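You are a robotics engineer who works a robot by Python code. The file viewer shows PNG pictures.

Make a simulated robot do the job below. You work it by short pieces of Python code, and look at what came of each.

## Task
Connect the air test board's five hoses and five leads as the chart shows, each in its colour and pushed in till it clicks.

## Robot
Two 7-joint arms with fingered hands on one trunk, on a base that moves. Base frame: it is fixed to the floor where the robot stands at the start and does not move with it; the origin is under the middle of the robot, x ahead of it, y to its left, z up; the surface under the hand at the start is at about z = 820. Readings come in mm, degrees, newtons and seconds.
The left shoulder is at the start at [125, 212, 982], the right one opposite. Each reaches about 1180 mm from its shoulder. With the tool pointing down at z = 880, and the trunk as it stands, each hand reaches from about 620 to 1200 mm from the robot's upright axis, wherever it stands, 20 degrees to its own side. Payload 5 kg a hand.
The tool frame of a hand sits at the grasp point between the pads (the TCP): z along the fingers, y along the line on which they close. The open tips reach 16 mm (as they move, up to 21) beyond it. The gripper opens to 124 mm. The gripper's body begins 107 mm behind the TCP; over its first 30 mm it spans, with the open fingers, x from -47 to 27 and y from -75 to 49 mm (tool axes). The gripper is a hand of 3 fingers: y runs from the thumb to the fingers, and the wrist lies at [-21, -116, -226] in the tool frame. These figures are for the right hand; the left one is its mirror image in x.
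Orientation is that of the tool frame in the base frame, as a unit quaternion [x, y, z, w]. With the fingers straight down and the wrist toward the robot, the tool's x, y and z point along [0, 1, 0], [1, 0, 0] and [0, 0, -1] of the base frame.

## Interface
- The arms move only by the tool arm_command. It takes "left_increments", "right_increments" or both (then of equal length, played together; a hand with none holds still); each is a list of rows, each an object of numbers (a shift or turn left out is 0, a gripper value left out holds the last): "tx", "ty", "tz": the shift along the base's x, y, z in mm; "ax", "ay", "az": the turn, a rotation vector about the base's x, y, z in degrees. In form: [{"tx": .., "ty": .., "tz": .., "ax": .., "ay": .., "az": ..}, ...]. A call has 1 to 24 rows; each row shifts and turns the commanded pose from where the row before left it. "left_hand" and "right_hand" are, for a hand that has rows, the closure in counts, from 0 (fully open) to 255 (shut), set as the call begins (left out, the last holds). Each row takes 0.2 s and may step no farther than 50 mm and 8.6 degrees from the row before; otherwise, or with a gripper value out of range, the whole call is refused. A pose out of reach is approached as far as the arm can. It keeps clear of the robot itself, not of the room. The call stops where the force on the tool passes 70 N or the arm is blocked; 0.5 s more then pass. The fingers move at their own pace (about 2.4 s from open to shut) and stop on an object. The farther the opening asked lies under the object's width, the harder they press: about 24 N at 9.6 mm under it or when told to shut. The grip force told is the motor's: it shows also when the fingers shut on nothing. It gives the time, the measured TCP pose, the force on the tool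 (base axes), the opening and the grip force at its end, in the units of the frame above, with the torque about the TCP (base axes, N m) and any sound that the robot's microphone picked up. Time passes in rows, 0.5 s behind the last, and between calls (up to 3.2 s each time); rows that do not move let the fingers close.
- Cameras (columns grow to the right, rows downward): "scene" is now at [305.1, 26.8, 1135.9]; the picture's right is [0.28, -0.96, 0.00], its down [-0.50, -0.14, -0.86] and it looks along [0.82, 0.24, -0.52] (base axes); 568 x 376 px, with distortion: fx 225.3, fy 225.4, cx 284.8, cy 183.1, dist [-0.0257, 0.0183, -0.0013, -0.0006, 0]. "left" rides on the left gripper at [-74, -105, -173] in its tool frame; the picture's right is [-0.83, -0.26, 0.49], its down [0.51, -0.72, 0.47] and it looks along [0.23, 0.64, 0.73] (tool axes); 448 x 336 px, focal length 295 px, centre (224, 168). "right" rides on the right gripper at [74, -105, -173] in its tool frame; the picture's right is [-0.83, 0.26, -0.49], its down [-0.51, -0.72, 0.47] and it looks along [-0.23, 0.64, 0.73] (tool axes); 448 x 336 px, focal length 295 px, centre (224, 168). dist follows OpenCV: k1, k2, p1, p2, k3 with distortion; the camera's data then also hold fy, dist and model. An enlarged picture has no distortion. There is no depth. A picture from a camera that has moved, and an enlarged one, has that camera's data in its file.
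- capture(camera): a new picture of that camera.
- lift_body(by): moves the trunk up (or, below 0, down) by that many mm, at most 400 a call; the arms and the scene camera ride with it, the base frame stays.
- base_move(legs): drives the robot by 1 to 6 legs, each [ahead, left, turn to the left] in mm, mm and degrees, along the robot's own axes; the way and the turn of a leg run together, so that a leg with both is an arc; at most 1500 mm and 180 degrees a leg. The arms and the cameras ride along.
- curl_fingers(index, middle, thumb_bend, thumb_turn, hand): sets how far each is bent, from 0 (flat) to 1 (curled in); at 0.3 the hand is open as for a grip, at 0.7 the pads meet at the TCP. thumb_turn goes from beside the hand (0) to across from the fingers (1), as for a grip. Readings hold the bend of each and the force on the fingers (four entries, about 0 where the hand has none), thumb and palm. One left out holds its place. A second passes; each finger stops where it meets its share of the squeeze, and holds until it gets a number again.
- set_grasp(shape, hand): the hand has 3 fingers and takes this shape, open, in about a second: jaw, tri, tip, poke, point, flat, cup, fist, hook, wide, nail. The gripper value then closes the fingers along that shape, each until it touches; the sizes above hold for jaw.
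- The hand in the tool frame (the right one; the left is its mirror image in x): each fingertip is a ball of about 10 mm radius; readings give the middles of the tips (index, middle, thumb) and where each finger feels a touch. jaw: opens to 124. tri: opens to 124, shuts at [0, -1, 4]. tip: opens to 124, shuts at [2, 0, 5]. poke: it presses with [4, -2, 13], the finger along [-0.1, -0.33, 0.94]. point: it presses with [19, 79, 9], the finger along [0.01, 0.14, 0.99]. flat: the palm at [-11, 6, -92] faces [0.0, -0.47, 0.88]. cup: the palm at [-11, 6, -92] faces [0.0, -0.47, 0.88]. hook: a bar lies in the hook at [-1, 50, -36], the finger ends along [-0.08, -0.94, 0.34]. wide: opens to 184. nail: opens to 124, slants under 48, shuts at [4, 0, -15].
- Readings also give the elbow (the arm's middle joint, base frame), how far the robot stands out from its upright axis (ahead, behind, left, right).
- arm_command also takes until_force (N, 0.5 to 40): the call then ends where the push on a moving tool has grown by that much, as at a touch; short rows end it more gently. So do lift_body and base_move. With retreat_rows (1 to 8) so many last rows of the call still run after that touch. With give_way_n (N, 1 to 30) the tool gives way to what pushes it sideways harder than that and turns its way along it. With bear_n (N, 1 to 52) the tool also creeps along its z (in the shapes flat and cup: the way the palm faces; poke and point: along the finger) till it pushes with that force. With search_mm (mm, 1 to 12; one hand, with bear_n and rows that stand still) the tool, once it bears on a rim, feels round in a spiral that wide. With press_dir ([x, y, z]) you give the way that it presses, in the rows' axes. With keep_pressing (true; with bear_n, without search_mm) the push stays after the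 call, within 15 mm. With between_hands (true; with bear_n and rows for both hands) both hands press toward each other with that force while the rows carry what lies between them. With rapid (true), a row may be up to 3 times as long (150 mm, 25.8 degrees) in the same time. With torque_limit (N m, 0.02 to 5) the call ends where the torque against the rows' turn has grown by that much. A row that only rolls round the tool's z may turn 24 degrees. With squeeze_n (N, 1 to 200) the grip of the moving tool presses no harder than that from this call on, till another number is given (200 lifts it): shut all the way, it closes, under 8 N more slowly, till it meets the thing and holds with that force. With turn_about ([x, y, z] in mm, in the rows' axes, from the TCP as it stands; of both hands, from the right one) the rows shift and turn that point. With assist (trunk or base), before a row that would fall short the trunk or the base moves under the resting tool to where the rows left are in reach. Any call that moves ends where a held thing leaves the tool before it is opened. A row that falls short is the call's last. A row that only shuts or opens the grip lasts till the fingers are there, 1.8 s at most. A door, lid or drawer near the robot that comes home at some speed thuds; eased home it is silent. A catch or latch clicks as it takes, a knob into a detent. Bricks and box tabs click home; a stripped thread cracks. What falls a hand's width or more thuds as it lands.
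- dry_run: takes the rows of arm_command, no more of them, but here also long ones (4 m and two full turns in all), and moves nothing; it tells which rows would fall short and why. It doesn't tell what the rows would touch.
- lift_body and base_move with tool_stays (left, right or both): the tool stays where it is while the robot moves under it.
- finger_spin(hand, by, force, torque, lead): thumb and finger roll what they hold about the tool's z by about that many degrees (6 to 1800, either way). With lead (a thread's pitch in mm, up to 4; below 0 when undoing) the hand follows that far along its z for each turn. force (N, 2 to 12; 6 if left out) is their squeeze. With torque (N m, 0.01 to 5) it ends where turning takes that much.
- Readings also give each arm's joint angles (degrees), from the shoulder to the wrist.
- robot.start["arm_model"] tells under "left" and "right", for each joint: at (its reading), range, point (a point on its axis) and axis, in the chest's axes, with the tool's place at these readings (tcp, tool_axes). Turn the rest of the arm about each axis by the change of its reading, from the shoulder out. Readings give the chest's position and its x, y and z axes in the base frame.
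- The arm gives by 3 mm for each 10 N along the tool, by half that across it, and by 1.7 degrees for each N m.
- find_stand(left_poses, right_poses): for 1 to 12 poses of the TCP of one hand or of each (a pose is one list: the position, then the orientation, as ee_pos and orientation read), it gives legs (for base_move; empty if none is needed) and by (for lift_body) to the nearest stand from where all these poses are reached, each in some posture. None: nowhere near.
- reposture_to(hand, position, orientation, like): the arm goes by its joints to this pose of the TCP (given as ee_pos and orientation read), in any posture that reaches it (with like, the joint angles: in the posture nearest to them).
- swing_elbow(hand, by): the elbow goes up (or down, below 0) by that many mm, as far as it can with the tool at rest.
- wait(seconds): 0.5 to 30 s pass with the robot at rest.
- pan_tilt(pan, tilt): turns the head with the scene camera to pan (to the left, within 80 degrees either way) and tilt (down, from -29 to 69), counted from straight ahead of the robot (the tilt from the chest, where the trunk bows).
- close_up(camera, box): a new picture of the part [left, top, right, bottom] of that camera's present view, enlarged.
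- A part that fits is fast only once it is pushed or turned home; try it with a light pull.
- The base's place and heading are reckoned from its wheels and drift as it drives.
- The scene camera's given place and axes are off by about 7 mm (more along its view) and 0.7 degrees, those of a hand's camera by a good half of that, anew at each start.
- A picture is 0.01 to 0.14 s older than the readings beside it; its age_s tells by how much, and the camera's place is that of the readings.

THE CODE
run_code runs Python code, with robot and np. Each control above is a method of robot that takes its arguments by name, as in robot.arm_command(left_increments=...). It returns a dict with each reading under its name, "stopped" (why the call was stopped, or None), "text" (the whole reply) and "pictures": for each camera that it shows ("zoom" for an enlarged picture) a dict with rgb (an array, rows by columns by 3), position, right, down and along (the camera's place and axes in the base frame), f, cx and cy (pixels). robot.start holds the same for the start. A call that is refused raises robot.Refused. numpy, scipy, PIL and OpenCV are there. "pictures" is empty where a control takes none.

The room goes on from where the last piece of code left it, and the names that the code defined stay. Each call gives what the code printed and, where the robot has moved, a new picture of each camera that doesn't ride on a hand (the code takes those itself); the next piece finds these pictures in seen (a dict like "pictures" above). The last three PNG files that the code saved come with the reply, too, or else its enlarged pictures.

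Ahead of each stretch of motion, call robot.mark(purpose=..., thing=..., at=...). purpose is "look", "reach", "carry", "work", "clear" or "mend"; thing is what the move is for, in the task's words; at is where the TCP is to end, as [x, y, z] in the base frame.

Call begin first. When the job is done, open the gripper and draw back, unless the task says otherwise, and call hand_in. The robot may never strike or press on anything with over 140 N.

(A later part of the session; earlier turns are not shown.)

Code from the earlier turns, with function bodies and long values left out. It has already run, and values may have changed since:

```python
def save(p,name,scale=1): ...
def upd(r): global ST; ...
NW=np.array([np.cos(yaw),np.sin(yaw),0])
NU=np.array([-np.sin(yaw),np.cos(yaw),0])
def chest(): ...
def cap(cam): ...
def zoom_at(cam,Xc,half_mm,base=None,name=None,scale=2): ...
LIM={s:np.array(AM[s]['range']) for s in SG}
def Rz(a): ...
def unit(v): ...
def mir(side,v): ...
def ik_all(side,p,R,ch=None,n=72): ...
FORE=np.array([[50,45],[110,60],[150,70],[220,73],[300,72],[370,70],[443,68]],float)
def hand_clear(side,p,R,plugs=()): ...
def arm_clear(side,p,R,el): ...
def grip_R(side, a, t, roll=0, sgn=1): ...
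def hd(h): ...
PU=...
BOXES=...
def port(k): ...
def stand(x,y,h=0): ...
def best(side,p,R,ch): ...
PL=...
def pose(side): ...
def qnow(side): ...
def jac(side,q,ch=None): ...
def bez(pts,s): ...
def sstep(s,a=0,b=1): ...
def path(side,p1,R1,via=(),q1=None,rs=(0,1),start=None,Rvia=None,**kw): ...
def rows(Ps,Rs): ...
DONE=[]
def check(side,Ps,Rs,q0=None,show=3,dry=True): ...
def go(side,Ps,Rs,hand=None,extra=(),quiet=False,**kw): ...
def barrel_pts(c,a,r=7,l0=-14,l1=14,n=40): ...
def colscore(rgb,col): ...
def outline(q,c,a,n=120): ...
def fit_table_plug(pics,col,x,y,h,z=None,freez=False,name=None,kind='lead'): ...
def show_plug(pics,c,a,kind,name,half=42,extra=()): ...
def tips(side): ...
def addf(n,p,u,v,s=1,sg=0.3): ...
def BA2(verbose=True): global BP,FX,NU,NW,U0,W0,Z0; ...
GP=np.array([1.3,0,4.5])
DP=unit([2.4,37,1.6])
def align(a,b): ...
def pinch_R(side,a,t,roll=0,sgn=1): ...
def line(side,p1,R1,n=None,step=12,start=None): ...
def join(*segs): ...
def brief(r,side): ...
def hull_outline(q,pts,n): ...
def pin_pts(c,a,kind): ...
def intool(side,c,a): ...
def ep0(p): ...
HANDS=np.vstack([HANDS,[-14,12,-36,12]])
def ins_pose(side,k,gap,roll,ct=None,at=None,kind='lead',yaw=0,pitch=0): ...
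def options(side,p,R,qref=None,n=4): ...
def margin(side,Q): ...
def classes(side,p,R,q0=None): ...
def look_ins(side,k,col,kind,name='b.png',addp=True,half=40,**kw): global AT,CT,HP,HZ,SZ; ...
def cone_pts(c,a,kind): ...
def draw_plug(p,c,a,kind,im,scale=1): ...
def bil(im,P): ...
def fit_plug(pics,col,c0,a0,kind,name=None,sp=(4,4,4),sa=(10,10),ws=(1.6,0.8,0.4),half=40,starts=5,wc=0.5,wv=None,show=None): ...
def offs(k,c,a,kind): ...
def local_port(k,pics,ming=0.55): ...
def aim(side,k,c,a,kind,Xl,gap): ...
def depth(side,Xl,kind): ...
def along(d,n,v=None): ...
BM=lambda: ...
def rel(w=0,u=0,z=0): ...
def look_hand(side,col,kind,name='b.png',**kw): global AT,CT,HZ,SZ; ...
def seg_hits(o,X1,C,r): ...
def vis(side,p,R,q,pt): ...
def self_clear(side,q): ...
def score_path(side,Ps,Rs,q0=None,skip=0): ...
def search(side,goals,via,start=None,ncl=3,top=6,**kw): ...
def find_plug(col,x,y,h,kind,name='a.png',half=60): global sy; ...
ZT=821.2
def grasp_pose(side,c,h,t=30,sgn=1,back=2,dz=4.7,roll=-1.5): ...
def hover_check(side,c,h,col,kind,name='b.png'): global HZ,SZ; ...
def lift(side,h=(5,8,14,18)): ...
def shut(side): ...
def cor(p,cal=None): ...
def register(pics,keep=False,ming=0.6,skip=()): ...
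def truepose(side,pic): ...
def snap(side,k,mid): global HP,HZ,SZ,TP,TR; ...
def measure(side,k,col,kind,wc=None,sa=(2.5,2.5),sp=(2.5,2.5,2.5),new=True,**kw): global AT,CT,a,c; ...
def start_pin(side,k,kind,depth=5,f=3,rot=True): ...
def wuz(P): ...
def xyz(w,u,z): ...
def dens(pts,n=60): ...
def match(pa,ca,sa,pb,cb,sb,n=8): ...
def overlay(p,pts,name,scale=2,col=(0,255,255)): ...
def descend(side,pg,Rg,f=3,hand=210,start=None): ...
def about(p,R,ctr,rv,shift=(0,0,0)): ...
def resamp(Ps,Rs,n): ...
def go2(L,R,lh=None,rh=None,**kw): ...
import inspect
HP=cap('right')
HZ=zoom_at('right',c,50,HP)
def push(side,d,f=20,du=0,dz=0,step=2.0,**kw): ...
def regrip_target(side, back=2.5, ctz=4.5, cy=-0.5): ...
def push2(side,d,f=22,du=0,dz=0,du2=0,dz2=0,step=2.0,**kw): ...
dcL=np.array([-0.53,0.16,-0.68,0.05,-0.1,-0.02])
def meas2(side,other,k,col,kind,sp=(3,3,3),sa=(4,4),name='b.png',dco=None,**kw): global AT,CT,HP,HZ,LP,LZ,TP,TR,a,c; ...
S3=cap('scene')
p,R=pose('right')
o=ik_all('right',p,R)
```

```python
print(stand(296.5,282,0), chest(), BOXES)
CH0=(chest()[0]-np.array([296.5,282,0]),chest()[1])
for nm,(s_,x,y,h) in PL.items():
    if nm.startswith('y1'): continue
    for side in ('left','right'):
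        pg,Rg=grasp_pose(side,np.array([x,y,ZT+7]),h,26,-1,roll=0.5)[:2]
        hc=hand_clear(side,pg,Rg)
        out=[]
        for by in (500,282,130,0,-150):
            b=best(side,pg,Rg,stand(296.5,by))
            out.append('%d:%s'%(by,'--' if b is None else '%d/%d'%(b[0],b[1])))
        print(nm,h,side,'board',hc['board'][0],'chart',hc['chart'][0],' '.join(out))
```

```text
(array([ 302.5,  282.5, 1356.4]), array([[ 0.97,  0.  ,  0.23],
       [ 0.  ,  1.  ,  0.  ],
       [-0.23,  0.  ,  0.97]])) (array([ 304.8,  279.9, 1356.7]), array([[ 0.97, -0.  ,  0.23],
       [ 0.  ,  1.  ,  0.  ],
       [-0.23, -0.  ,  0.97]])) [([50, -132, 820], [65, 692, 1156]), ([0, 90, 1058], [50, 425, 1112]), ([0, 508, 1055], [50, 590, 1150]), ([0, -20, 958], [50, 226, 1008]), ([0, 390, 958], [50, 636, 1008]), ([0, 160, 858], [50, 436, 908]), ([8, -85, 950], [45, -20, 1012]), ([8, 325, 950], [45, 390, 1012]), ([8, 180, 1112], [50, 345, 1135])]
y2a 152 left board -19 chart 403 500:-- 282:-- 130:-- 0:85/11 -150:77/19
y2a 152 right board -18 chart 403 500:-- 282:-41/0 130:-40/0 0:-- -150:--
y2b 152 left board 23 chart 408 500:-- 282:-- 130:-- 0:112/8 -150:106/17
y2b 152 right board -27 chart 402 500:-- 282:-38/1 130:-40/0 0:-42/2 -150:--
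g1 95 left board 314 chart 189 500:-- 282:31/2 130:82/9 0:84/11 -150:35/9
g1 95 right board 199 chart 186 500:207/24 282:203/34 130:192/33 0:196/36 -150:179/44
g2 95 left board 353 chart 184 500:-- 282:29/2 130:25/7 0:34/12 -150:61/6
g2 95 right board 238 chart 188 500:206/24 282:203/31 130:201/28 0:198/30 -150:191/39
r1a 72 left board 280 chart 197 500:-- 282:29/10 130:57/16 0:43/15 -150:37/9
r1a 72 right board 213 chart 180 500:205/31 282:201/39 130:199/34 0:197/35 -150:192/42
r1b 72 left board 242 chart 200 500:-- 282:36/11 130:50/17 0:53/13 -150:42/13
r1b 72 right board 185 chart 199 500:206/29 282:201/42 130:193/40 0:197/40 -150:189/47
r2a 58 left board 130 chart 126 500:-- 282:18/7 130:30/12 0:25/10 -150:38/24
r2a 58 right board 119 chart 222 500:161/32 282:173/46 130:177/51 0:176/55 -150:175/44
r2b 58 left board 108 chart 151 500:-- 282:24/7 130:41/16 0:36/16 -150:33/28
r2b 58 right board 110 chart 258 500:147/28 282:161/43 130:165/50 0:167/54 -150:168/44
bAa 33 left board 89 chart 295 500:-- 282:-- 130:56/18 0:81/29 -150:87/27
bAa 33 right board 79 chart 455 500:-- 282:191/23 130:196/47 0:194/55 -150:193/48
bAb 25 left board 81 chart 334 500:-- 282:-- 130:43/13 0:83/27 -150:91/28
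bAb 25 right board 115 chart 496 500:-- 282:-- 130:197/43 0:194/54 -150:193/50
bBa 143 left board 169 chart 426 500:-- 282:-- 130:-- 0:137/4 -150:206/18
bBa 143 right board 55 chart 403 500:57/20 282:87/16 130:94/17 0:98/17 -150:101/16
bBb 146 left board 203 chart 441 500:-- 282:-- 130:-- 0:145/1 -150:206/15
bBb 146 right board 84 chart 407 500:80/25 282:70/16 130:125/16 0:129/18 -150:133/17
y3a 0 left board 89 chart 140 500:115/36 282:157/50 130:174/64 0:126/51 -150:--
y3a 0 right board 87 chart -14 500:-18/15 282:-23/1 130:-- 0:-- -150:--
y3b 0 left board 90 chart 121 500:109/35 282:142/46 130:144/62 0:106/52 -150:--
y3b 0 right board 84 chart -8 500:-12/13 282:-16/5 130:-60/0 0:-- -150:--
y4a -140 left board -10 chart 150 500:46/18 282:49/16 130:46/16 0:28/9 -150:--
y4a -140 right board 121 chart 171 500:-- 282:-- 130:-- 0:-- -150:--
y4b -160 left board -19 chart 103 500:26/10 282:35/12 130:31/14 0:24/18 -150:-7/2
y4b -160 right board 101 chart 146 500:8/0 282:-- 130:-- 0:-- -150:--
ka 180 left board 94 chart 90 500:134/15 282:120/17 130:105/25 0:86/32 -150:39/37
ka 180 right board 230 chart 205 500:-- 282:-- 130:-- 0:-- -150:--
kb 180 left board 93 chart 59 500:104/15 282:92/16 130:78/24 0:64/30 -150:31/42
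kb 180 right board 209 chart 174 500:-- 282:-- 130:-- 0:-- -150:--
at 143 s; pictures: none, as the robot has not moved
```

```python
CTn=np.array([3.4,-1.3,10.8]); ATn=unit(np.array([-0.9,0.0,0.44]))
for k in PU:
    if k in DONE: continue
    for side in ('left','right'):
        out=[]
        for by in (500,282,130,0,-150):
            bb=None
            for roll in (-10,0,10,20,30):
                R=grip_R(side,NW,26,roll,-1); g=R@mir(side,[2,0,4.5]); p=port(k)-NW*17-g
                b=best(side,p,R,stand(296.5,by))
                if b is None: continue
                hc=hand_clear(side,p,R); sc=min(b[0],b[1]*3,hc['chart'][0])
                if bb is None or sc>bb[0]: bb=(sc,roll,b[0],b[1],hc['board'][0],hc['chart'][0])
            out.append('%d:%s'%(by,'--' if bb is None else 'r%d %d/%d b%d c%d |'%bb[1:]))
        print(k,side,' '.join(out))
```

```text
OUT left 500:r30 112/33 b7 c138 | 282:r30 166/47 b7 c138 | 130:r30 171/55 b7 c138 | 0:r10 175/47 b7 c133 | -150:r-10 176/41 b8 c129 |
OUT right 500:r-10 178/42 b8 c133 | 282:r10 141/30 b7 c102 | 130:r30 99/18 b7 c62 | 0:-- -150:--
IN left 500:r-10 117/36 b8 c132 | 282:r-10 110/33 b8 c132 | 130:r-10 115/38 b8 c132 | 0:r-10 152/48 b8 c132 | -150:r-10 173/52 b8 c132 |
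IN right 500:r-10 185/36 b10 c142 | 282:r0 161/43 b11 c134 | 130:r20 122/33 b12 c102 | 0:r30 108/20 b11 c87 | -150:--
A1 left 500:r-10 120/39 b8 c136 | 282:r-10 100/33 b8 c136 | 130:r0 120/38 b11 c118 | 0:r-10 139/44 b8 c136 | -150:r-10 172/53 b8 c136 |
A1 right 500:r10 161/37 b12 c126 | 282:r-10 174/45 b8 c152 | 130:r20 133/39 b12 c110 | 0:r30 110/27 b11 c96 | -150:r30 113/7 b11 c96 |
B1 left 500:r-10 135/43 b8 c140 | 282:r-10 117/34 b8 c140 | 130:r0 112/36 b11 c122 | 0:r-10 134/41 b8 c140 | -150:r-10 170/54 b8 c140 |
B1 right 500:r20 130/40 b12 c118 | 282:r-10 182/43 b8 c157 | 130:r10 157/41 b12 c132 | 0:r30 120/32 b11 c105 | -150:r30 121/14 b11 c105 |
A2 left 500:r0 137/44 b11 c127 | 282:r-10 125/36 b8 c145 | 130:r10 116/36 b12 c107 | 0:r0 130/41 b11 c127 | -150:r-10 150/49 b8 c145 |
A2 right 500:r20 144/43 b12 c127 | 282:r-10 193/41 b8 c164 | 130:r10 165/47 b12 c140 | 0:r30 133/39 b11 c117 | -150:r30 133/21 b11 c117 |
B2 left 500:r0 135/39 b11 c133 | 282:r-10 134/39 b8 c150 | 130:r10 111/36 b12 c112 | 0:r0 124/39 b11 c133 | -150:r-10 147/46 b8 c150 |
B2 right 500:r30 158/49 b11 c141 | 282:r30 147/42 b11 c141 | 130:r0 180/46 b11 c161 | 0:r30 135/44 b11 c141 | -150:r30 133/27 b11 c141 |
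COIL left 500:r10 122/36 b12 c119 | 282:r-10 128/42 b10 c156 | 130:r-10 123/37 b10 c156 | 0:r10 117/39 b12 c119 | -150:r0 143/45 b11 c139 |
COIL right 500:r30 160/54 b11 c182 | 282:r30 150/44 b11 c182 | 130:r-10 191/45 b8 c185 | 0:r20 149/48 b12 c183 | -150:r30 134/33 b11 c182 |
PR left 500:r30 129/40 b14 c142 | 282:r30 194/58 b14 c142 | 130:r30 182/47 b14 c142 | 0:r10 157/43 b14 c131 | -150:r-10 83/25 b10 c118 |
PR right 500:r30 72/23 b14 c39 | 282:r30 69/22 b14 c39 | 130:r30 24/7 b14 c39 | 0:-- -150:--
S1 left 500:r30 120/38 b12 c116 | 282:r30 164/52 b12 c116 | 130:r30 160/54 b12 c116 | 0:r20 131/45 b14 c111 | -150:r-10 106/36 b10 c95 |
S1 right 500:r30 70/26 b12 c51 | 282:r30 70/27 b12 c51 | 130:r30 53/15 b12 c51 | 0:-- -150:--
S2 left 500:r30 112/37 b14 c97 | 282:r30 139/47 b14 c97 | 130:r30 129/44 b14 c97 | 0:r30 94/37 b14 c97 | -150:r10 78/25 b14 c69 |
S2 right 500:r30 74/24 b14 c63 | 282:r30 72/39 b14 c63 | 130:r30 71/23 b14 c63 | 0:r30 35/7 b14 c63 | -150:--
PF left 500:r30 102/38 b14 c46 | 282:r30 100/41 b14 c46 | 130:r30 86/29 b14 c46 | 0:r30 62/22 b14 c46 | -150:r-10 99/36 b12 c40 |
PF right 500:r30 68/29 b14 c74 | 282:r30 74/39 b14 c74 | 130:r30 72/32 b14 c74 | 0:r30 63/16 b14 c74 | -150:--
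CR left 500:r-10 102/34 b10 c71 | 282:r-10 109/39 b10 c71 | 130:r-10 108/38 b10 c71 | 0:r-10 108/36 b10 c71 | -150:r-10 101/43 b10 c71 |
CR right 500:r30 130/52 b14 c123 | 282:r30 132/47 b14 c123 | 130:r30 127/44 b14 c123 | 0:r30 121/40 b14 c123 | -150:r30 120/23 b14 c123 |
S3 left 500:r-10 96/28 b10 c83 | 282:r-10 108/36 b10 c83 | 130:r-10 112/39 b10 c83 | 0:r-10 111/39 b10 c83 | -150:r-10 102/44 b10 c83 |
S3 right 500:r20 149/54 b14 c152 | 282:r20 140/46 b14 c152 | 130:r20 140/47 b14 c152 | 0:r20 130/44 b14 c152 | -150:r30 124/30 b14 c166 |
CF left 500:r20 72/23 b14 c85 | 282:r-10 107/36 b12 c108 | 130:r-10 117/41 b12 c108 | 0:r-10 120/41 b12 c108 | -150:r-10 119/39 b12 c108 |
CF right 500:r-10 161/53 b10 c205 | 282:r30 167/55 b14 c228 | 130:r30 169/50 b14 c228 | 0:r30 167/51 b14 c228 | -150:r30 163/45 b14 c228 |
X1 left 500:r30 91/46 b14 c81 | 282:r30 87/48 b14 c81 | 130:r30 54/54 b14 c81 | 0:r0 54/20 b14 c41 | -150:r0 44/18 b14 c41 |
X1 right 500:r-10 73/26 b12 c66 | 282:r0 70/35 b14 c79 | 130:r10 66/22 b14 c93 | 0:r30 46/14 b14 c120 | -150:--
X2 left 500:r30 74/47 b14 c69 | 282:r-10 46/21 b10 c46 | 130:r-10 42/15 b10 c46 | 0:r0 64/19 b14 c50 | -150:r0 55/21 b14 c50 |
X2 right 500:r-10 76/24 b10 c76 | 282:r-10 72/40 b10 c76 | 130:r30 77/36 b14 c130 | 0:r30 77/21 b14 c130 | -150:--
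X3 left 500:r-10 65/21 b10 c55 | 282:r-10 60/17 b10 c55 | 130:r-10 48/17 b10 c55 | 0:r10 53/17 b14 c56 | -150:r0 64/23 b14 c60 |
X3 right 500:r-10 70/29 b10 c85 | 282:r30 87/48 b14 c141 | 130:r30 90/34 b14 c141 | 0:r30 81/27 b14 c141 | -150:r30 81/7 b14 c141 |
X5 left 500:r-10 65/24 b12 c74 | 282:r-10 70/22 b12 c74 | 130:r-10 59/22 b12 c74 | 0:r-10 55/17 b12 c74 | -150:r0 69/18 b14 c79 |
X5 right 500:r20 105/46 b14 c155 | 282:r10 109/37 b14 c135 | 130:r10 103/38 b14 c135 | 0:r10 100/33 b14 c135 | -150:r30 86/22 b14 c174 |
at 143 s; pictures: none, as the robot has not moved
```

```python
CAMT={'right':(np.array([74,-105,-173.]),np.array([[-0.83,0.26,-0.49],[-0.51,-0.72,0.47],[-0.23,0.64,0.73]])),
      'left':(np.array([-74,-105,-173.]),np.array([[-0.83,-0.26,0.49],[0.51,-0.72,0.47],[0.23,0.64,0.73]]))}
def obs_view(side,p,R,pts,other=None):
    o=p+R@CAMT[side][0]; A=CAMT[side][1]@R.T; out=[]
    idx=[i for i in range(len(HANDS)) if i not in (14,15)]
    C=p+mir(side,HANDS[idx,:3])@R.T; rad=HANDS[idx,3]
    C=np.vstack([C,p+R@mir(side,[2,20,4]),p+R@mir(side,[0,-20,3])]); rad=np.r_[rad,10,10]
    for X in pts:
        v=A@(X-o); uv=(224+295*v[0]/v[2],168+295*v[1]/v[2]); h=seg_hits(o,X,C,rad).min()
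        d=(X-o)@BM()
        out.append((int(uv[0]),int(uv[1]),'occ%d'%h,'d%d'%np.linalg.norm(d),'az%d'%np.degrees(np.arctan2(d[1],d[0])),'el%d'%np.degrees(np.arcsin(d[2]/np.linalg.norm(d)))))
    return out
p,R=pose('right'); print(wuz(p))
pts=[port(k)-NW*12 for k in ('X2','X1','S2','S1')]
for w,u,z,yaw in [(-60,170,950,0),(-80,150,980,0),(-60,150,1000,0),(-80,130,980,10),(-80,130,980,-10),(-110,150,960,-10)]:
    P=xyz(w,u,z); Rr=Rz(np.radians(yaw))@R
    print((w,u,z,yaw),obs_view('right',P,Rr,pts),hand_clear('right',P,Rr,DONE))
save(cap('right'),'a.png'); save(cap('left'),'b.png')
```

```text
[-14.89 243.23 884.6 ]
(-60, 170, 950, 0) [(207, 139, 'occ29', 'd395', 'az55', 'el-24'), (209, 114, 'occ34', 'd437', 'az59', 'el-22'), (267, 56, 'occ23', 'd471', 'az64', 'el-8'), (263, 36, 'occ31', 'd534', 'az67', 'el-7')] {'table': (137, 11), 'board': (46, 13), 'chart': (72, 14), 'plugs': (51, 10)}
(-80, 150, 980, 0) [(199, 147, 'occ32', 'd433', 'az54', 'el-27'), (202, 123, 'occ36', 'd474', 'az59', 'el-24'), (255, 70, 'occ22', 'd502', 'az63', 'el-11'), (253, 50, 'occ29', 'd565', 'az66', 'el-9')] {'table': (167, 11), 'board': (68, 13), 'chart': (73, 14), 'plugs': (54, 11)}
(-60, 150, 1000, 0) [(180, 144, 'occ40', 'd433', 'az57', 'el-30'), (184, 120, 'occ43', 'd474', 'az61', 'el-27'), (238, 66, 'occ29', 'd498', 'az65', 'el-13'), (237, 46, 'occ35', 'd561', 'az68', 'el-12')] {'table': (187, 11), 'board': (47, 13), 'chart': (85, 14), 'plugs': (46, 11)}
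(-80, 130, 980, 10) [(214, 160, 'occ21', 'd457', 'az60', 'el-25'), (218, 140, 'occ21', 'd501', 'az64', 'el-23'), (271, 96, 'occ4', 'd534', 'az67', 'el-10'), (271, 80, 'occ11', 'd598', 'az70', 'el-9')] {'table': (167, 11), 'board': (71, 17), 'chart': (122, 4), 'plugs': (38, 11)}
(-80, 130, 980, -10) [(184, 116, 'occ43', 'd436', 'az52', 'el-26'), (184, 91, 'occ45', 'd476', 'az56', 'el-24'), (234, 30, 'occ40', 'd503', 'az60', 'el-11'), (230, 7, 'occ45', 'd564', 'az64', 'el-9')] {'table': (167, 11), 'board': (63, 13), 'chart': (58, 14), 'plugs': (53, 11)}
(-110, 150, 960, -10) [(208, 132, 'occ31', 'd431', 'az46', 'el-24'), (206, 105, 'occ36', 'd470', 'az51', 'el-22'), (257, 45, 'occ29', 'd498', 'az56', 'el-8'), (251, 21, 'occ38', 'd557', 'az60', 'el-7')] {'table': (147, 11), 'board': (90, 13), 'chart': (37, 14), 'plugs': (87, 11)}
at 143 s; pictures: a.png, b.png
```

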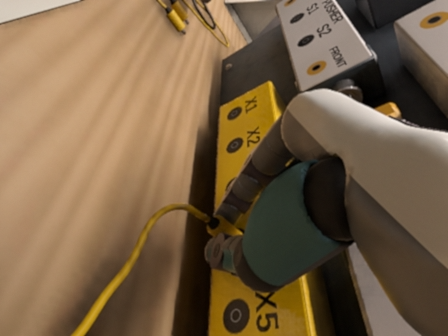

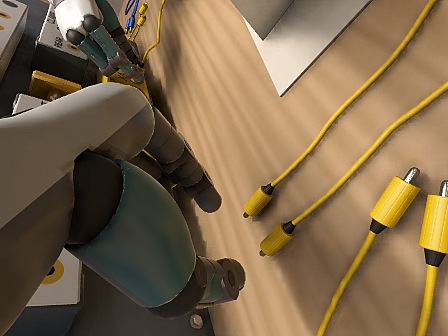

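```python
LP=cap('left'); register([LP]); print(LP.get('dc'))
res={}
for nm in ('y3b','y3a'):
    _,x,y,h=PL[nm]; c0=np.array([x,y,ZT+7])
    LZ=zoom_at('left',c0,40,LP); LZ['dc']=dcL; SZ=zoom_at('scene',c0,50,S3)
    res[nm]=fit_table_plug([LZ],'yellow',x,y,h,name='a.png' if nm=='y3b' else 'b.png'); print(nm,res[nm])
    show_plug([LZ,SZ],*( (res[nm][0],hd(res[nm][1])) if np.ndim(res[nm][1])==0 else res[nm][:2]),'lead','a.png' if nm=='y3b' else 'b.png')
```

```text
reg left [] [0. 0. 0. 0. 0. 0.] 
[0. 0. 0. 0. 0. 0.]
plug [907.81 671.63 828.2 ] heading 3.0 score 0.50
y3b (array([907.81, 671.63, 828.2 ]), np.float64(2.9927196805631553))
plug [905.05 713.6  828.2 ] heading 3.4 score 0.50
y3a (array([905.05, 713.6 , 828.2 ]), np.float64(3.360852443285766))
at 143 s; pictures: a.png, b.png
```

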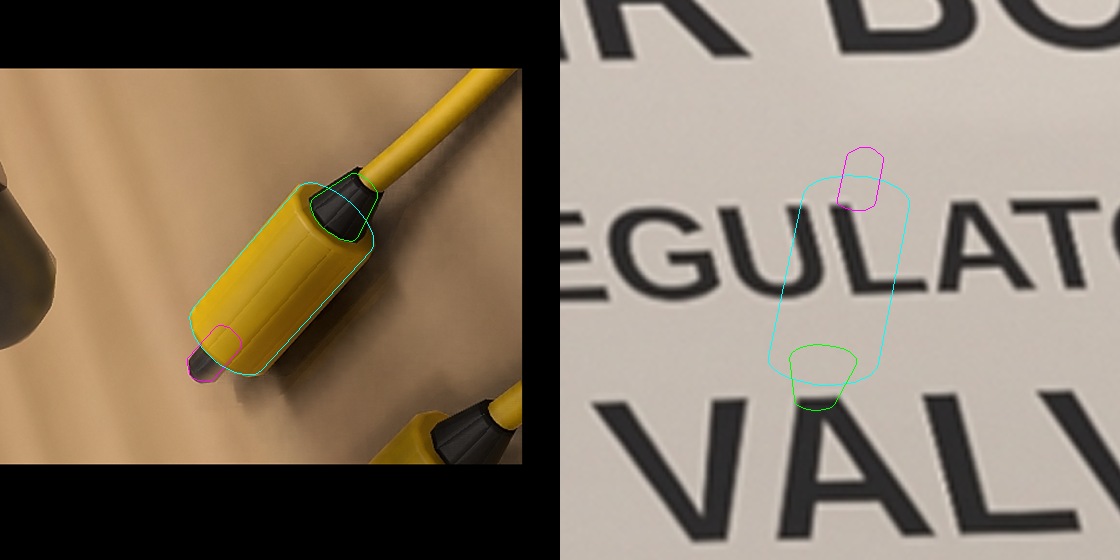

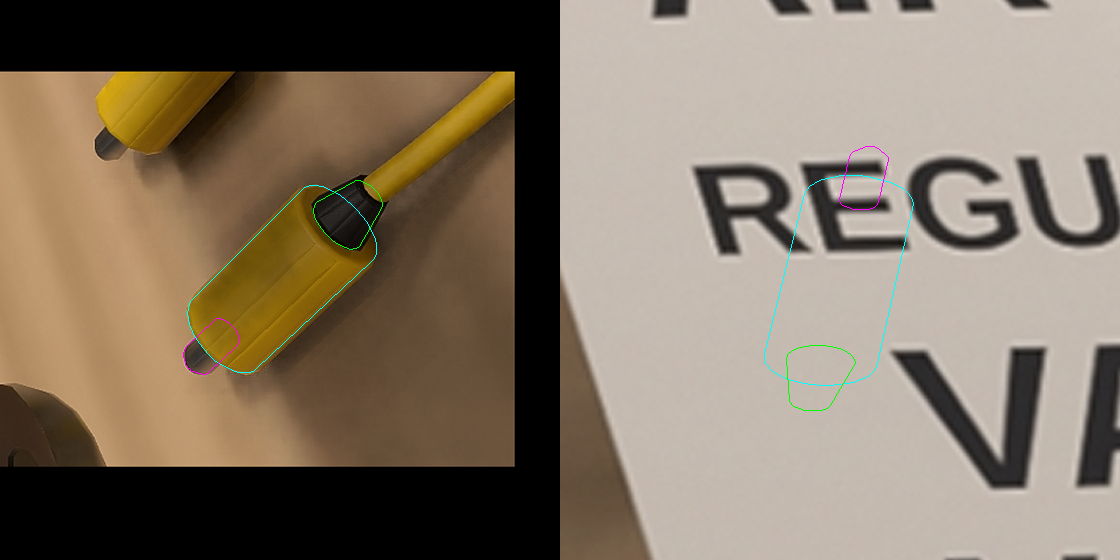

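```python
THING='yellow lead'
cP,hP=res['y3b']
pg,Rg=grasp_pose('left',cP,hP,26,-1,roll=0.5)[:2]
p,R=pose('right'); p1=p+NW*1.5; p2=p1+np.array([0,0,0.5])
Pobs=xyz(-65,165,965)
s=path('right',Pobs,R,via=[p2-R[:,2]*30+[0,0,8],p2-R[:,2]*65-NU*20],start=(p2,R),vmax=22,ease=2.5)
SR=join((np.array([p,p1,p2]),np.array([R,R,R])),s)
SL=path('left',pg+[0,0,24],Rg,via=[pg+[0,10,52]],vmax=8)
print(len(SR[0]),len(SL[0])); print(score_path('right',*SR)); print(score_path('left',*SL))
n=len(SR[0])-1
robot.mark(purpose='clear',thing='yellow lead at HUB X4',at=list(Pobs.round()))
r=upd(robot.arm_command(right_increments=rows(*SR),left_increments=rows(*resamp(*SL,n)),right_hand=200,left_hand=210)); brief(r,'right'); brief(r,'left')
def look_table(side,col,kind,c0,h0,name='b.png',half=40,z=None):
    global HP,HZ
    HP=cap(side); HZ=zoom_at(side,c0,half,HP)
    cP,hP=fit_table_plug([HZ],col,c0[0],c0[1],h0,z=z,name=name,kind=kind)[:2]
    p,R=pose(side); print(' plug in tool',R.T@(cP-p)); return cP,hP
cP,hP=look_table('left','yellow','lead',cP,hP)
save(cap('right'),'a.png')
```

```text
11 10
{'n': 10, 'err': 0.0, 'mend': 35, 'mmin': 35, 'cl': 9, 'clend': 51, 'self': 56, 'dq': 3, 'tot': 23, 'q': [80, 49, -85, 109, 77, -28, -38]}
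{'n': 9, 'err': 0.0, 'mend': 43, 'mmin': 40, 'cl': 57, 'clend': 83, 'self': 4, 'dq': 1, 'tot': 10, 'q': [16, 44, 0, 101, 81, -70, -89]}
t 145.1 stop:  []
 p [956.7, 247.4, 966.5] F [0.0, 0.0, 0.3] M [0.02, 0.0, -0.04] open 30.0 grip 0.2
 q [79.6, 49.7, -85.2, 109.6, 77.1, -27.8, -38.1] el [634.3, -273.4, 1215.7] tips [[1.9, 23.3, 4.8], [-11.5, -5.1, -57.2], [-0.5, -25.3, 2.6]] ff [0.0, 0.0, 0.0, 0.0, 0.1, 0.0] touch None
t 145.1 stop:  []
 p [902.7, 670.7, 861.7] F [-0.4, 0.1, -0.4] M [0.01, -0.01, 0.01] open 21.0 grip 0.0
 q [16.0, 43.8, 0.4, 101.2, 80.7, -69.5, -88.5] el [374.7, 824.2, 1008.4] tips [[-1.8, 21.2, 4.3], [12.8, -4.0, -56.0], [0.8, -22.5, 3.6]] ff [0.0, 0.1, 0.0, 0.0, 0.0, 0.1] touch None
plug [906.48 671.26 828.2 ] heading 3.2 score 0.45
 plug in tool [-11.29  -2.31  31.69]
at 145 s; pictures: scene, b.png, a.png
```

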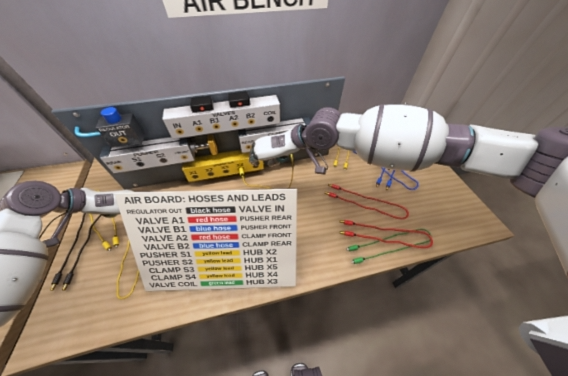

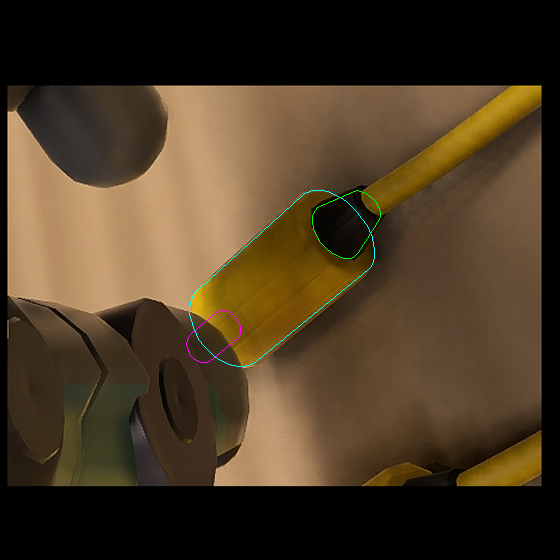

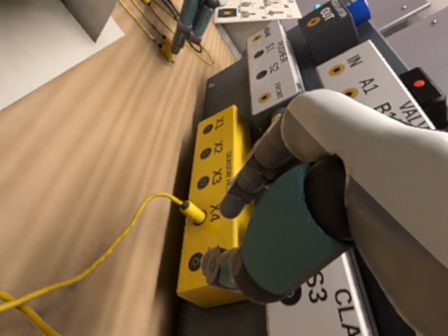

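```python
pg,Rg=grasp_pose('left',cP,hP,26,-1,roll=0.5)[:2]
CT=Rg.T@(cP-pg-np.array([0,0,1.5])); AT=Rg.T@hd(hP); print(CT,AT)
q0=qnow('left')
o=ik_all('left',pg,Rg); q,el,m=o
for i in np.argsort(el[:,2]):
    if abs(q[i,4]-q0[4])<80 and abs(q[i,6]-q0[6])<90: print(q[i].round(),el[i].round(),round(m[i]),round(self_clear('left',q[i])),round(float(arm_clear('left',pg,Rg,el[i:i+1])[0])))
for roll in (0,15,30):
    pi_,Ri=ins_pose('left','X2',10,roll)
    s=path('left',pi_,Ri,via=[pg+[0,0,70],pi_-NW*45+NU*40+[0,0,25]],start=(pg,Rg),vmax=25)
    print(roll,score_path('left',*s,q0=q0),hand_clear('left',pi_,Ri,DONE))
```

```text
[-2.21 -0.28 10.94] [0.9  0.04 0.44]
[  25.    9.   29.   99.   51. -103. -106.] [449. 584. 898.] 12 -11 9
[  27.    6.   32.   99.   47. -106. -109.] [464. 559. 899.] 9 -9 9
[  23.   12.   26.   99.   54. -100. -104.] [435. 608. 900.] 15 -12 11
[  29.    3.   36.   99.   43. -109. -112.] [479. 536. 901.] 6 -6 12
[  22.   16.   23.   99.   58.  -96. -101.] [422. 634. 905.] 19 -13 16
[  31.   -0.   39.   99.   39. -111. -115.] [496. 513. 905.] 4 -2 5
[ 20.  19.  20.  99.  61. -93. -99.] [411. 659. 911.] 22 -12 22
[  34.   -3.   42.   99.   34. -113. -118.] [513. 492. 912.] 2 3 -5
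[ 19.  22.  17.  99.  64. -90. -98.] [401. 684. 920.] 25 -10 30
[ 18.  26.  14.  99.  67. -86. -96.] [392. 709. 930.] 29 -8 41
[ 17.  30.  11.  99.  70. -82. -95.] [385. 733. 943.] 33 -4 53
[ 16.  33.   8.  99.  73. -79. -93.] [379. 757. 957.] 36 0 68
[ 16.  37.   5.  99.  76. -75. -92.] [375. 781. 973.] 40 4 84
[ 16.  40.   2.  99.  78. -71. -91.] [373. 803. 990.] 44 9 101
[ 16.  44.  -2.  99.  81. -67. -90.] [ 372.  824. 1010.] 45 15 120
[ 16.  48.  -5.  99.  84. -63. -90.] [ 373.  844. 1030.] 45 20 141
[ 17.  51.  -9.  99.  87. -59. -90.] [ 375.  862. 1052.] 45 26 153
[ 18.  55. -13.  99.  90. -55. -89.] [ 379.  879. 1074.] 45 32 155
[ 20.  58. -18.  99.  93. -51. -90.] [ 385.  894. 1098.] 45 35 157
[ 22.  62. -24.  99.  96. -47. -90.] [ 392.  907. 1122.] 45 38 158
[ 26.  65. -31.  99. 100. -44. -91.] [ 401.  918. 1146.] 45 41 160
[ 31.  68. -39.  99. 104. -40. -92.] [ 411.  927. 1171.] 45 45 161
[ 39.  71. -49.  99. 109. -36. -94.] [ 422.  934. 1196.] 45 48 162
[ 86. -18. 108.  99. 139. 110.  -0.] [ 764.  380. 1199.] 5 62 -40
[ 48.  73. -62.  99. 114. -32. -96.] [ 435.  939. 1221.] 45 51 163
[ 89. -16. 112.  99. 135. 107.  -3.] [ 774.  389. 1224.] 7 64 -28
[  60.   74.  -77.   99.  120.  -29. -100.] [ 449.  942. 1246.] 44 54 163
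[ 93. -15. 116.  99. 131. 104.  -6.] [ 783.  400. 1248.] 8 67 -16
[  74.   74.  -94.   99.  127.  -25. -105.] [ 464.  943. 1270.] 37 57 164
[ 96. -13. 121.  99. 127. 101.  -9.] [ 790.  413. 1272.] 10 69 -3
[  87.   74. -109.   99.  136.  -22. -111.] [ 480.  941. 1294.] 28 60 164
[ 99. -11. 125.  99. 124.  98. -11.] [ 795.  428. 1296.] 12 71 10
[  98.   72. -124.   99.  147.  -20. -120.] [ 496.  938. 1317.] 17 62 163
[102.  -9. 129.  99. 121.  95. -13.] [ 800.  445. 1319.] 14 73 21
[ 107.   70. -135.   99.  161.  -18. -130.] [ 514.  932. 1338.] 3 65 163
[105.  -7. 132.  99. 117.  91. -15.] [ 802.  463. 1340.] 15 75 31
[108.  -4. 136.  99. 114.  88. -17.] [ 803.  483. 1361.] 11 77 40
[110.  -1. 140.  99. 111.  84. -18.] [ 802.  504. 1380.] 7 78 49
[112.   2. 143.  99. 109.  80. -20.] [ 800.  526. 1397.] 4 80 59
[114.   5. 146.  99. 106.  76. -21.] [ 796.  550. 1413.] 1 81 68
[-55. 127.  12.  99.  48.  24.  -5.] [ 606.  872. 1426.] 11 76 157
[-54. 130.   7.  99.  56.  27. -11.] [ 625.  854. 1439.] 12 77 155
[-54. 134.   4.  99.  63.  30. -15.] [ 643.  835. 1450.] 12 79 153
[-53. 137.   0.  99.  69.  34. -18.] [ 661.  815. 1458.] 10 80 148
[-53. 141.  -3.  99.  73.  38. -21.] [ 679.  794. 1465.] 6 81 143
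[-54. 145.  -6.  99.  78.  41. -22.] [ 695.  771. 1469.] 2 82 138
0 {'n': 13, 'err': 0.0, 'mend': 38, 'mmin': 33, 'cl': -60, 'clend': -60, 'self': 4, 'dq': 3, 'tot': 53, 'q': [32, 29, -19, 106, 55, -71, -64]} {'table': (88, 12), 'board': (32, 13), 'chart': (29, 14), 'plugs': (58, 12)}
15 {'n': 13, 'err': 0.0, 'mend': 41, 'mmin': 36, 'cl': -33, 'clend': -33, 'self': 7, 'dq': 3, 'tot': 40, 'q': [27, 28, -12, 103, 70, -64, -72]} {'table': (77, 11), 'board': (33, 17), 'chart': (21, 16), 'plugs': (73, 12)}
30 {'n': 13, 'err': 0.0, 'mend': 46, 'mmin': 40, 'cl': -16, 'clend': -16, 'self': 8, 'dq': 2, 'tot': 35, 'q': [24, 25, -6, 98, 86, -62, -83]} {'table': (65, 11), 'board': (32, 17), 'chart': (49, 16), 'plugs': (87, 12)}
at 145 s; pictures: none, as the robot has not moved
```

```python
for q1 in ([26,65,-31,99,100,-44,-91],[39,71,-49,99,109,-36,-94],[60,74,-77,99,120,-29,-100],[74,74,-94,99,127,-25,-105]):
  for roll in (0,15,30):
    pi_,Ri=ins_pose('left','X2',10,roll)
    s=path('left',pi_,Ri,via=[pg+[0,0,70],pi_-NW*45+NU*40+[0,0,25]],start=(pg,Rg),vmax=25)
    print(q1[0],roll,score_path('left',*s,q0=np.array(q1,float)))
```

```text
26 0 {'n': 13, 'err': 0.0, 'mend': 38, 'mmin': 33, 'cl': -43, 'clend': -43, 'self': 35, 'dq': 5, 'tot': 68, 'q': [45, 46, -43, 106, 64, -54, -52]}
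26 15 {'n': 13, 'err': 0.0, 'mend': 41, 'mmin': 36, 'cl': -2, 'clend': -2, 'self': 40, 'dq': 3, 'tot': 47, 'q': [39, 48, -39, 103, 83, -42, -66]}
26 30 {'n': 13, 'err': 0.0, 'mend': 46, 'mmin': 40, 'cl': 23, 'clend': 24, 'self': 41, 'dq': 3, 'tot': 37, 'q': [32, 46, -31, 98, 107, -39, -86]}
39 0 {'n': 13, 'err': 0.0, 'mend': 38, 'mmin': 33, 'cl': -29, 'clend': -29, 'self': 43, 'dq': 6, 'tot': 74, 'q': [54, 51, -57, 106, 67, -45, -47]}
39 15 {'n': 13, 'err': 0.0, 'mend': 41, 'mmin': 36, 'cl': 2, 'clend': 4, 'self': 47, 'dq': 4, 'tot': 50, 'q': [50, 54, -55, 103, 89, -32, -65]}
39 30 {'n': 13, 'err': 0.0, 'mend': 44, 'mmin': 40, 'cl': 23, 'clend': 32, 'self': 48, 'dq': 3, 'tot': 37, 'q': [40, 52, -45, 98, 120, -30, -93]}
60 0 {'n': 13, 'err': 0.0, 'mend': 38, 'mmin': 33, 'cl': -13, 'clend': -9, 'self': 52, 'dq': 7, 'tot': 87, 'q': [74, 55, -83, 106, 70, -33, -40]}
60 15 {'n': 13, 'err': 0.0, 'mend': 41, 'mmin': 36, 'cl': 5, 'clend': 7, 'self': 53, 'dq': 4, 'tot': 54, 'q': [70, 59, -82, 103, 101, -19, -67]}
60 30 {'n': 13, 'err': 0.0, 'mend': 24, 'mmin': 24, 'cl': 23, 'clend': 32, 'self': 53, 'dq': 4, 'tot': 41, 'q': [53, 58, -65, 98, 140, -23, -107]}
74 0 {'n': 13, 'err': 0.0, 'mend': 38, 'mmin': 33, 'cl': -13, 'clend': 5, 'self': 55, 'dq': 7, 'tot': 101, 'q': [88, 55, -102, 106, 70, -24, -33]}
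74 15 {'n': 13, 'err': 0.0, 'mend': 41, 'mmin': 36, 'cl': 5, 'clend': 9, 'self': 56, 'dq': 4, 'tot': 54, 'q': [83, 59, -99, 103, 114, -12, -76]}
74 30 {'n': 13, 'err': 0.0, 'mend': 11, 'mmin': 11, 'cl': 23, 'clend': 32, 'self': 56, 'dq': 4, 'tot': 48, 'q': [60, 59, -75, 98, 153, -20, -117]}
at 145 s; pictures: none, as the robot has not moved
```

```python
for k in ('X2','X1'):
  for t in (26,22):
    pg_,Rg_=grasp_pose('left',cP,hP,t,-1,roll=0.5)[:2]
    ct=Rg_.T@(cP-pg_-np.array([0,0,1.5])); at=Rg_.T@hd(hP)
    for q1 in ([22,62,-24,99,96,-47,-90],[39,71,-49,99,109,-36,-94]):
      for roll in (30,40,50):
        pi_,Ri=ins_pose('left',k,10,roll,ct=ct,at=at)
        s=path('left',pi_,Ri,via=[pg_+[15,0,70],pi_-NW*15+NU*90+[0,0,25]],start=(pg_,Rg_),vmax=25)
        sc=score_path('left',*s,q0=np.array(q1,float))
        hc=hand_clear('left',port(k)-NW*16-Ri@mir('left',[2,0,4.5]),Ri,DONE)
        print(k,t,q1[0],roll,{x:sc[x] for x in ('mmin','cl','clend','self','q')},hc['board'],hc['table'])
```

```text
X2 26 22 30 {'mmin': 43, 'cl': 20, 'clend': 20, 'self': 36, 'q': [30, 43, -26, 98, 103, -42, -85]} (12, 17) (60, 11)
X2 26 22 40 {'mmin': 45, 'cl': 26, 'clend': 26, 'self': 37, 'q': [26, 38, -21, 94, 115, -45, -96]} (11, 17) (51, 11)
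X2 26 22 50 {'mmin': 39, 'cl': 22, 'clend': 22, 'self': 36, 'q': [24, 34, -16, 89, 125, -50, -104]} (9, 17) (43, 11)
X2 26 39 30 {'mmin': 43, 'cl': 32, 'clend': 32, 'self': 47, 'q': [40, 52, -46, 98, 120, -30, -93]} (12, 17) (60, 11)
X2 26 39 40 {'mmin': 29, 'cl': 30, 'clend': 30, 'self': 47, 'q': [34, 49, -38, 94, 135, -35, -107]} (11, 17) (51, 11)
X2 26 39 50 {'mmin': 19, 'cl': 29, 'clend': 29, 'self': 47, 'q': [30, 44, -32, 89, 145, -42, -116]} (9, 17) (43, 11)
X2 22 22 30 {'mmin': 45, 'cl': 24, 'clend': 24, 'self': 33, 'q': [32, 42, -27, 96, 104, -46, -83]} (10, 17) (60, 11)
X2 22 22 40 {'mmin': 47, 'cl': 27, 'clend': 28, 'self': 33, 'q': [28, 39, -22, 92, 116, -49, -93]} (8, 17) (52, 11)
X2 22 22 50 {'mmin': 39, 'cl': 26, 'clend': 26, 'self': 32, 'q': [26, 34, -17, 87, 125, -54, -101]} (6, 17) (43, 11)
X2 22 39 30 {'mmin': 44, 'cl': 29, 'clend': 29, 'self': 42, 'q': [42, 52, -46, 96, 120, -34, -90]} (10, 17) (60, 11)
X2 22 39 40 {'mmin': 30, 'cl': 27, 'clend': 28, 'self': 43, 'q': [36, 48, -39, 92, 134, -39, -104]} (8, 17) (52, 11)
X2 22 39 50 {'mmin': 19, 'cl': 26, 'clend': 26, 'self': 43, 'q': [32, 44, -34, 87, 145, -45, -113]} (6, 17) (43, 11)
X1 26 22 30 {'mmin': 45, 'cl': 26, 'clend': 26, 'self': 36, 'q': [27, 45, -22, 96, 109, -46, -90]} (12, 13) (60, 11)
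X1 26 22 40 {'mmin': 44, 'cl': 26, 'clend': 26, 'self': 36, 'q': [24, 41, -17, 92, 120, -49, -100]} (11, 17) (51, 11)
X1 26 22 50 {'mmin': 35, 'cl': 27, 'clend': 27, 'self': 35, 'q': [23, 37, -13, 86, 129, -55, -106]} (9, 17) (43, 11)
X1 26 39 30 {'mmin': 37, 'cl': 26, 'clend': 26, 'self': 46, 'q': [38, 56, -42, 96, 127, -34, -100]} (12, 13) (60, 11)
X1 26 39 40 {'mmin': 24, 'cl': 26, 'clend': 26, 'self': 46, 'q': [32, 52, -35, 92, 140, -40, -111]} (11, 17) (51, 11)
X1 26 39 50 {'mmin': 14, 'cl': 27, 'clend': 27, 'self': 46, 'q': [29, 48, -31, 86, 150, -46, -119]} (9, 17) (43, 11)
X1 22 22 30 {'mmin': 46, 'cl': 23, 'clend': 23, 'self': 32, 'q': [30, 45, -23, 94, 110, -49, -88]} (9, 7) (60, 11)
X1 22 22 40 {'mmin': 44, 'cl': 23, 'clend': 23, 'self': 32, 'q': [27, 41, -18, 90, 120, -53, -97]} (8, 17) (52, 11)
X1 22 22 50 {'mmin': 35, 'cl': 23, 'clend': 23, 'self': 31, 'q': [25, 37, -14, 84, 129, -58, -104]} (6, 17) (43, 11)
X1 22 39 30 {'mmin': 37, 'cl': 23, 'clend': 23, 'self': 42, 'q': [40, 55, -43, 94, 127, -38, -97]} (9, 7) (60, 11)
X1 22 39 40 {'mmin': 25, 'cl': 23, 'clend': 23, 'self': 42, 'q': [35, 52, -37, 90, 139, -43, -108]} (8, 17) (52, 11)
X1 22 39 50 {'mmin': 15, 'cl': 23, 'clend': 23, 'self': 42, 'q': [31, 48, -32, 84, 149, -50, -115]} (6, 17) (43, 11)
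at 145 s; pictures: none, as the robot has not moved
```

```python
robot.mark(purpose='reach',thing='yellow lead (plug for HUB X2)',at=list(pg.round()))
r=upd(robot.swing_elbow(hand='left',by=185)); brief(r,'left')
cP,hP=look_table('left','yellow','lead',cP,hP)
pg,Rg=grasp_pose('left',cP,hP,26,-1,roll=0.5)[:2]
p,R=pose('left'); print(pg-p)
def descend2(side,pg,Rg,f=3,hand=None):
    p,R=pose(side); h=p[2]-pg[2]
    segs=[]
    if h>20: segs.append(line(side,pg+[0,0,14],Rg,max(2,int(h/14)))); 
    else: segs.append(line(side,pg+[0,0,max(h-4,6)],Rg,1))
    segs.append(line(side,pg+[0,0,4],Rg,3,start=(segs[-1][0][-1],Rg)))
    segs.append(line(side,pg-[0,0,5],Rg,7,start=(segs[-1][0][-1],Rg)))
    r=go(side,*join(*segs),until_force=f,hand=hand); T=tips(side); print(' tips z',(T[0][2]-ZT).round(1),(T[2][2]-ZT).round(1),'vs plan',(pose(side)[0]-pg).round(1)); return r
r=descend2('left',pg,Rg)
c1,h1=look_table('left','yellow','lead',cP,hP)
```

```text
t 147.2 stop:  []
 p [902.7, 671.1, 861.9] F [-0.4, 0.2, 0.4] M [0.0, 0.01, -0.02] open 21.0 grip 0.0
 q [33.6, 70.3, -40.9, 101.1, 105.0, -39.4, -90.3] el [412.8, 932.9, 1191.0] tips [[-1.8, 21.2, 4.3], [12.8, -4.0, -56.0], [0.8, -22.5, 3.6]] ff [0.0, 0.1, 0.0, 0.0, 0.1, 0.1] touch None
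plug [906.79 671.14 828.2 ] heading 3.2 score 0.44
 plug in tool [-11.09  -1.63  32.05]
[  1.28   0.12 -24.39]
t 149.8 stop: stopped in row 11 (left hand): the force on the tool changed by as much as was asked; the commanded pose now lies on the row's line, as far along as the tool go []
 p [904.4, 670.6, 838.9] F [0.7, -0.6, 0.8] M [0.01, 0.03, 0.01] open 22.1 grip 0.0
 q [32.5, 68.5, -40.9, 99.1, 104.8, -39.0, -92.3] el [415.4, 930.2, 1175.5] tips [[-1.8, 21.2, 4.3], [12.8, -4.0, -56.0], [0.8, -22.5, 3.6]] ff [0.0, 0.1, 0.0, 0.0, 0.9, 0.1] touch [None, None, [-4.9, -26.1, 16.2]]
 tips z 14.3 13.5 vs plan [ 0.4 -0.6  1.4]
plug [905.88 672.78 828.2 ] heading 3.7 score 0.33
 plug in tool [-3.12 -2.65 10.23]
at 150 s; pictures: scene, b.png
```

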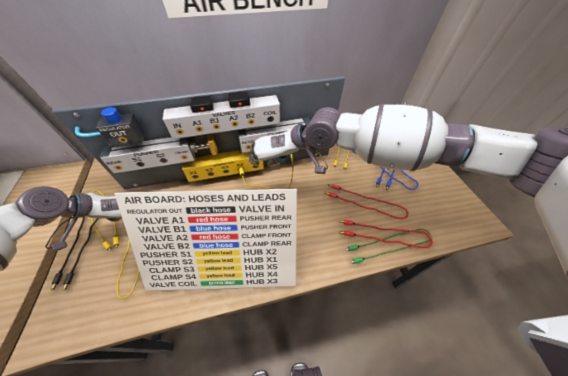

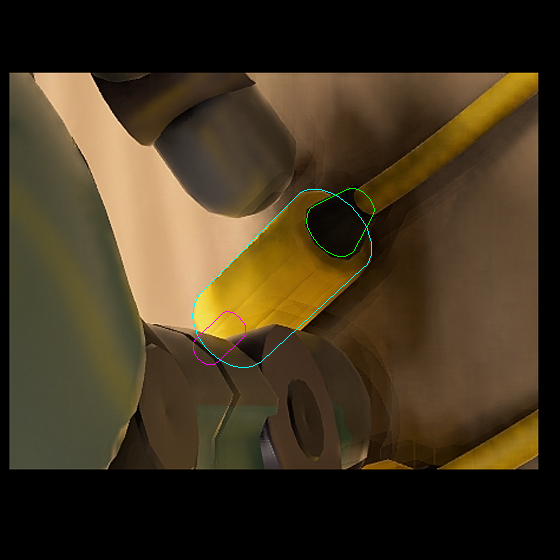

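```python
r=shut('left')
if r['left_grip_force']>12:
    robot.mark(purpose='carry',thing='yellow lead to HUB X2',at=list(ins_pose('left','X2',10,30)[0].round()))
    r=lift('left',(4,6,10,14))
    p,R=pose('left'); HP=cap('left'); HZ=zoom_at('left',p+R@CT,40,HP); LP=cap('right'); LZ=zoom_at('right',p+R@CT,45,LP); register([LP,LZ])
    c,a=fit_plug([HZ,LZ],'yellow',p+R@CT,R@AT,'lead','b.png',sp=(3,3,3),sa=(6,6)); print(R.T@(c-p),R.T@a)
```

```text
t 151.3 stop:  []
 p [904.4, 670.6, 839.2] F [0.2, -0.5, 2.1] M [-0.01, -0.02, 0.02] open 7.4 grip 11.0
 q [32.4, 68.5, -40.8, 99.1, 104.9, -39.0, -92.4] el [415.4, 930.2, 1175.5] tips [[-3.0, 12.6, 5.0], [13.2, -5.2, -64.4], [1.7, -13.0, 2.5]] ff [16.6, 0.0, 0.0, 0.0, 17.2, 0.0] touch [[-3.8, 6.1, 8.2], None, [-1.8, -7.0, 7.3]]
at 151 s; pictures: scene
```

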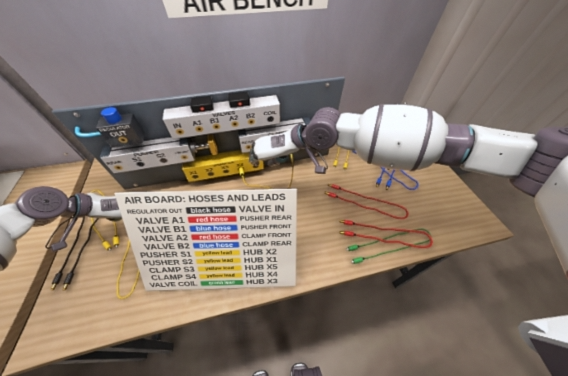

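```python
robot.mark(purpose='carry',thing='yellow lead to HUB X2',at=list(ins_pose('left','X2',10,30)[0].round()))
r=lift('left',(3,5,8,12))
p,R=pose('left'); HP=cap('left'); HZ=zoom_at('left',p+R@CT,40,HP); LP=cap('right'); LZ=zoom_at('right',p+R@CT,45,LP); register([LP,LZ])
c,a=fit_plug([HZ,LZ],'yellow',p+R@CT,R@AT,'lead','b.png',sp=(3,3,3),sa=(6,6)); print(R.T@(c-p),R.T@a)
```

```text
t 152.7 stop: stopped in row 4 (left hand): the held thing left the tool; the commanded pose is now the measured one []
 p [905.1, 671.3, 853.6] F [0.5, 0.1, 1.4] M [-0.01, -0.01, 0.01] open 0.0 grip 7.6
 q [32.7, 69.4, -40.0, 100.4, 104.6, -39.6, -90.9] el [415.0, 932.3, 1184.1] tips [[-2.5, 7.5, 6.4], [12.5, -3.9, -57.0], [0.0, -9.6, 4.1]] ff [0.0, 0.0, 0.1, 0.0, 0.1, 0.1] touch None
reg right [] [0. 0. 0. 0. 0. 0.] 
fit shift [-3.55  9.85 -1.54 -6.04  2.75] score 0.17 2nd [-0.89 -6.26  2.63 -2.81  0.96]
[ -5.46 -10.34  10.4 ] [0.91 0.15 0.4 ]
at 153 s; pictures: scene, b.png
```

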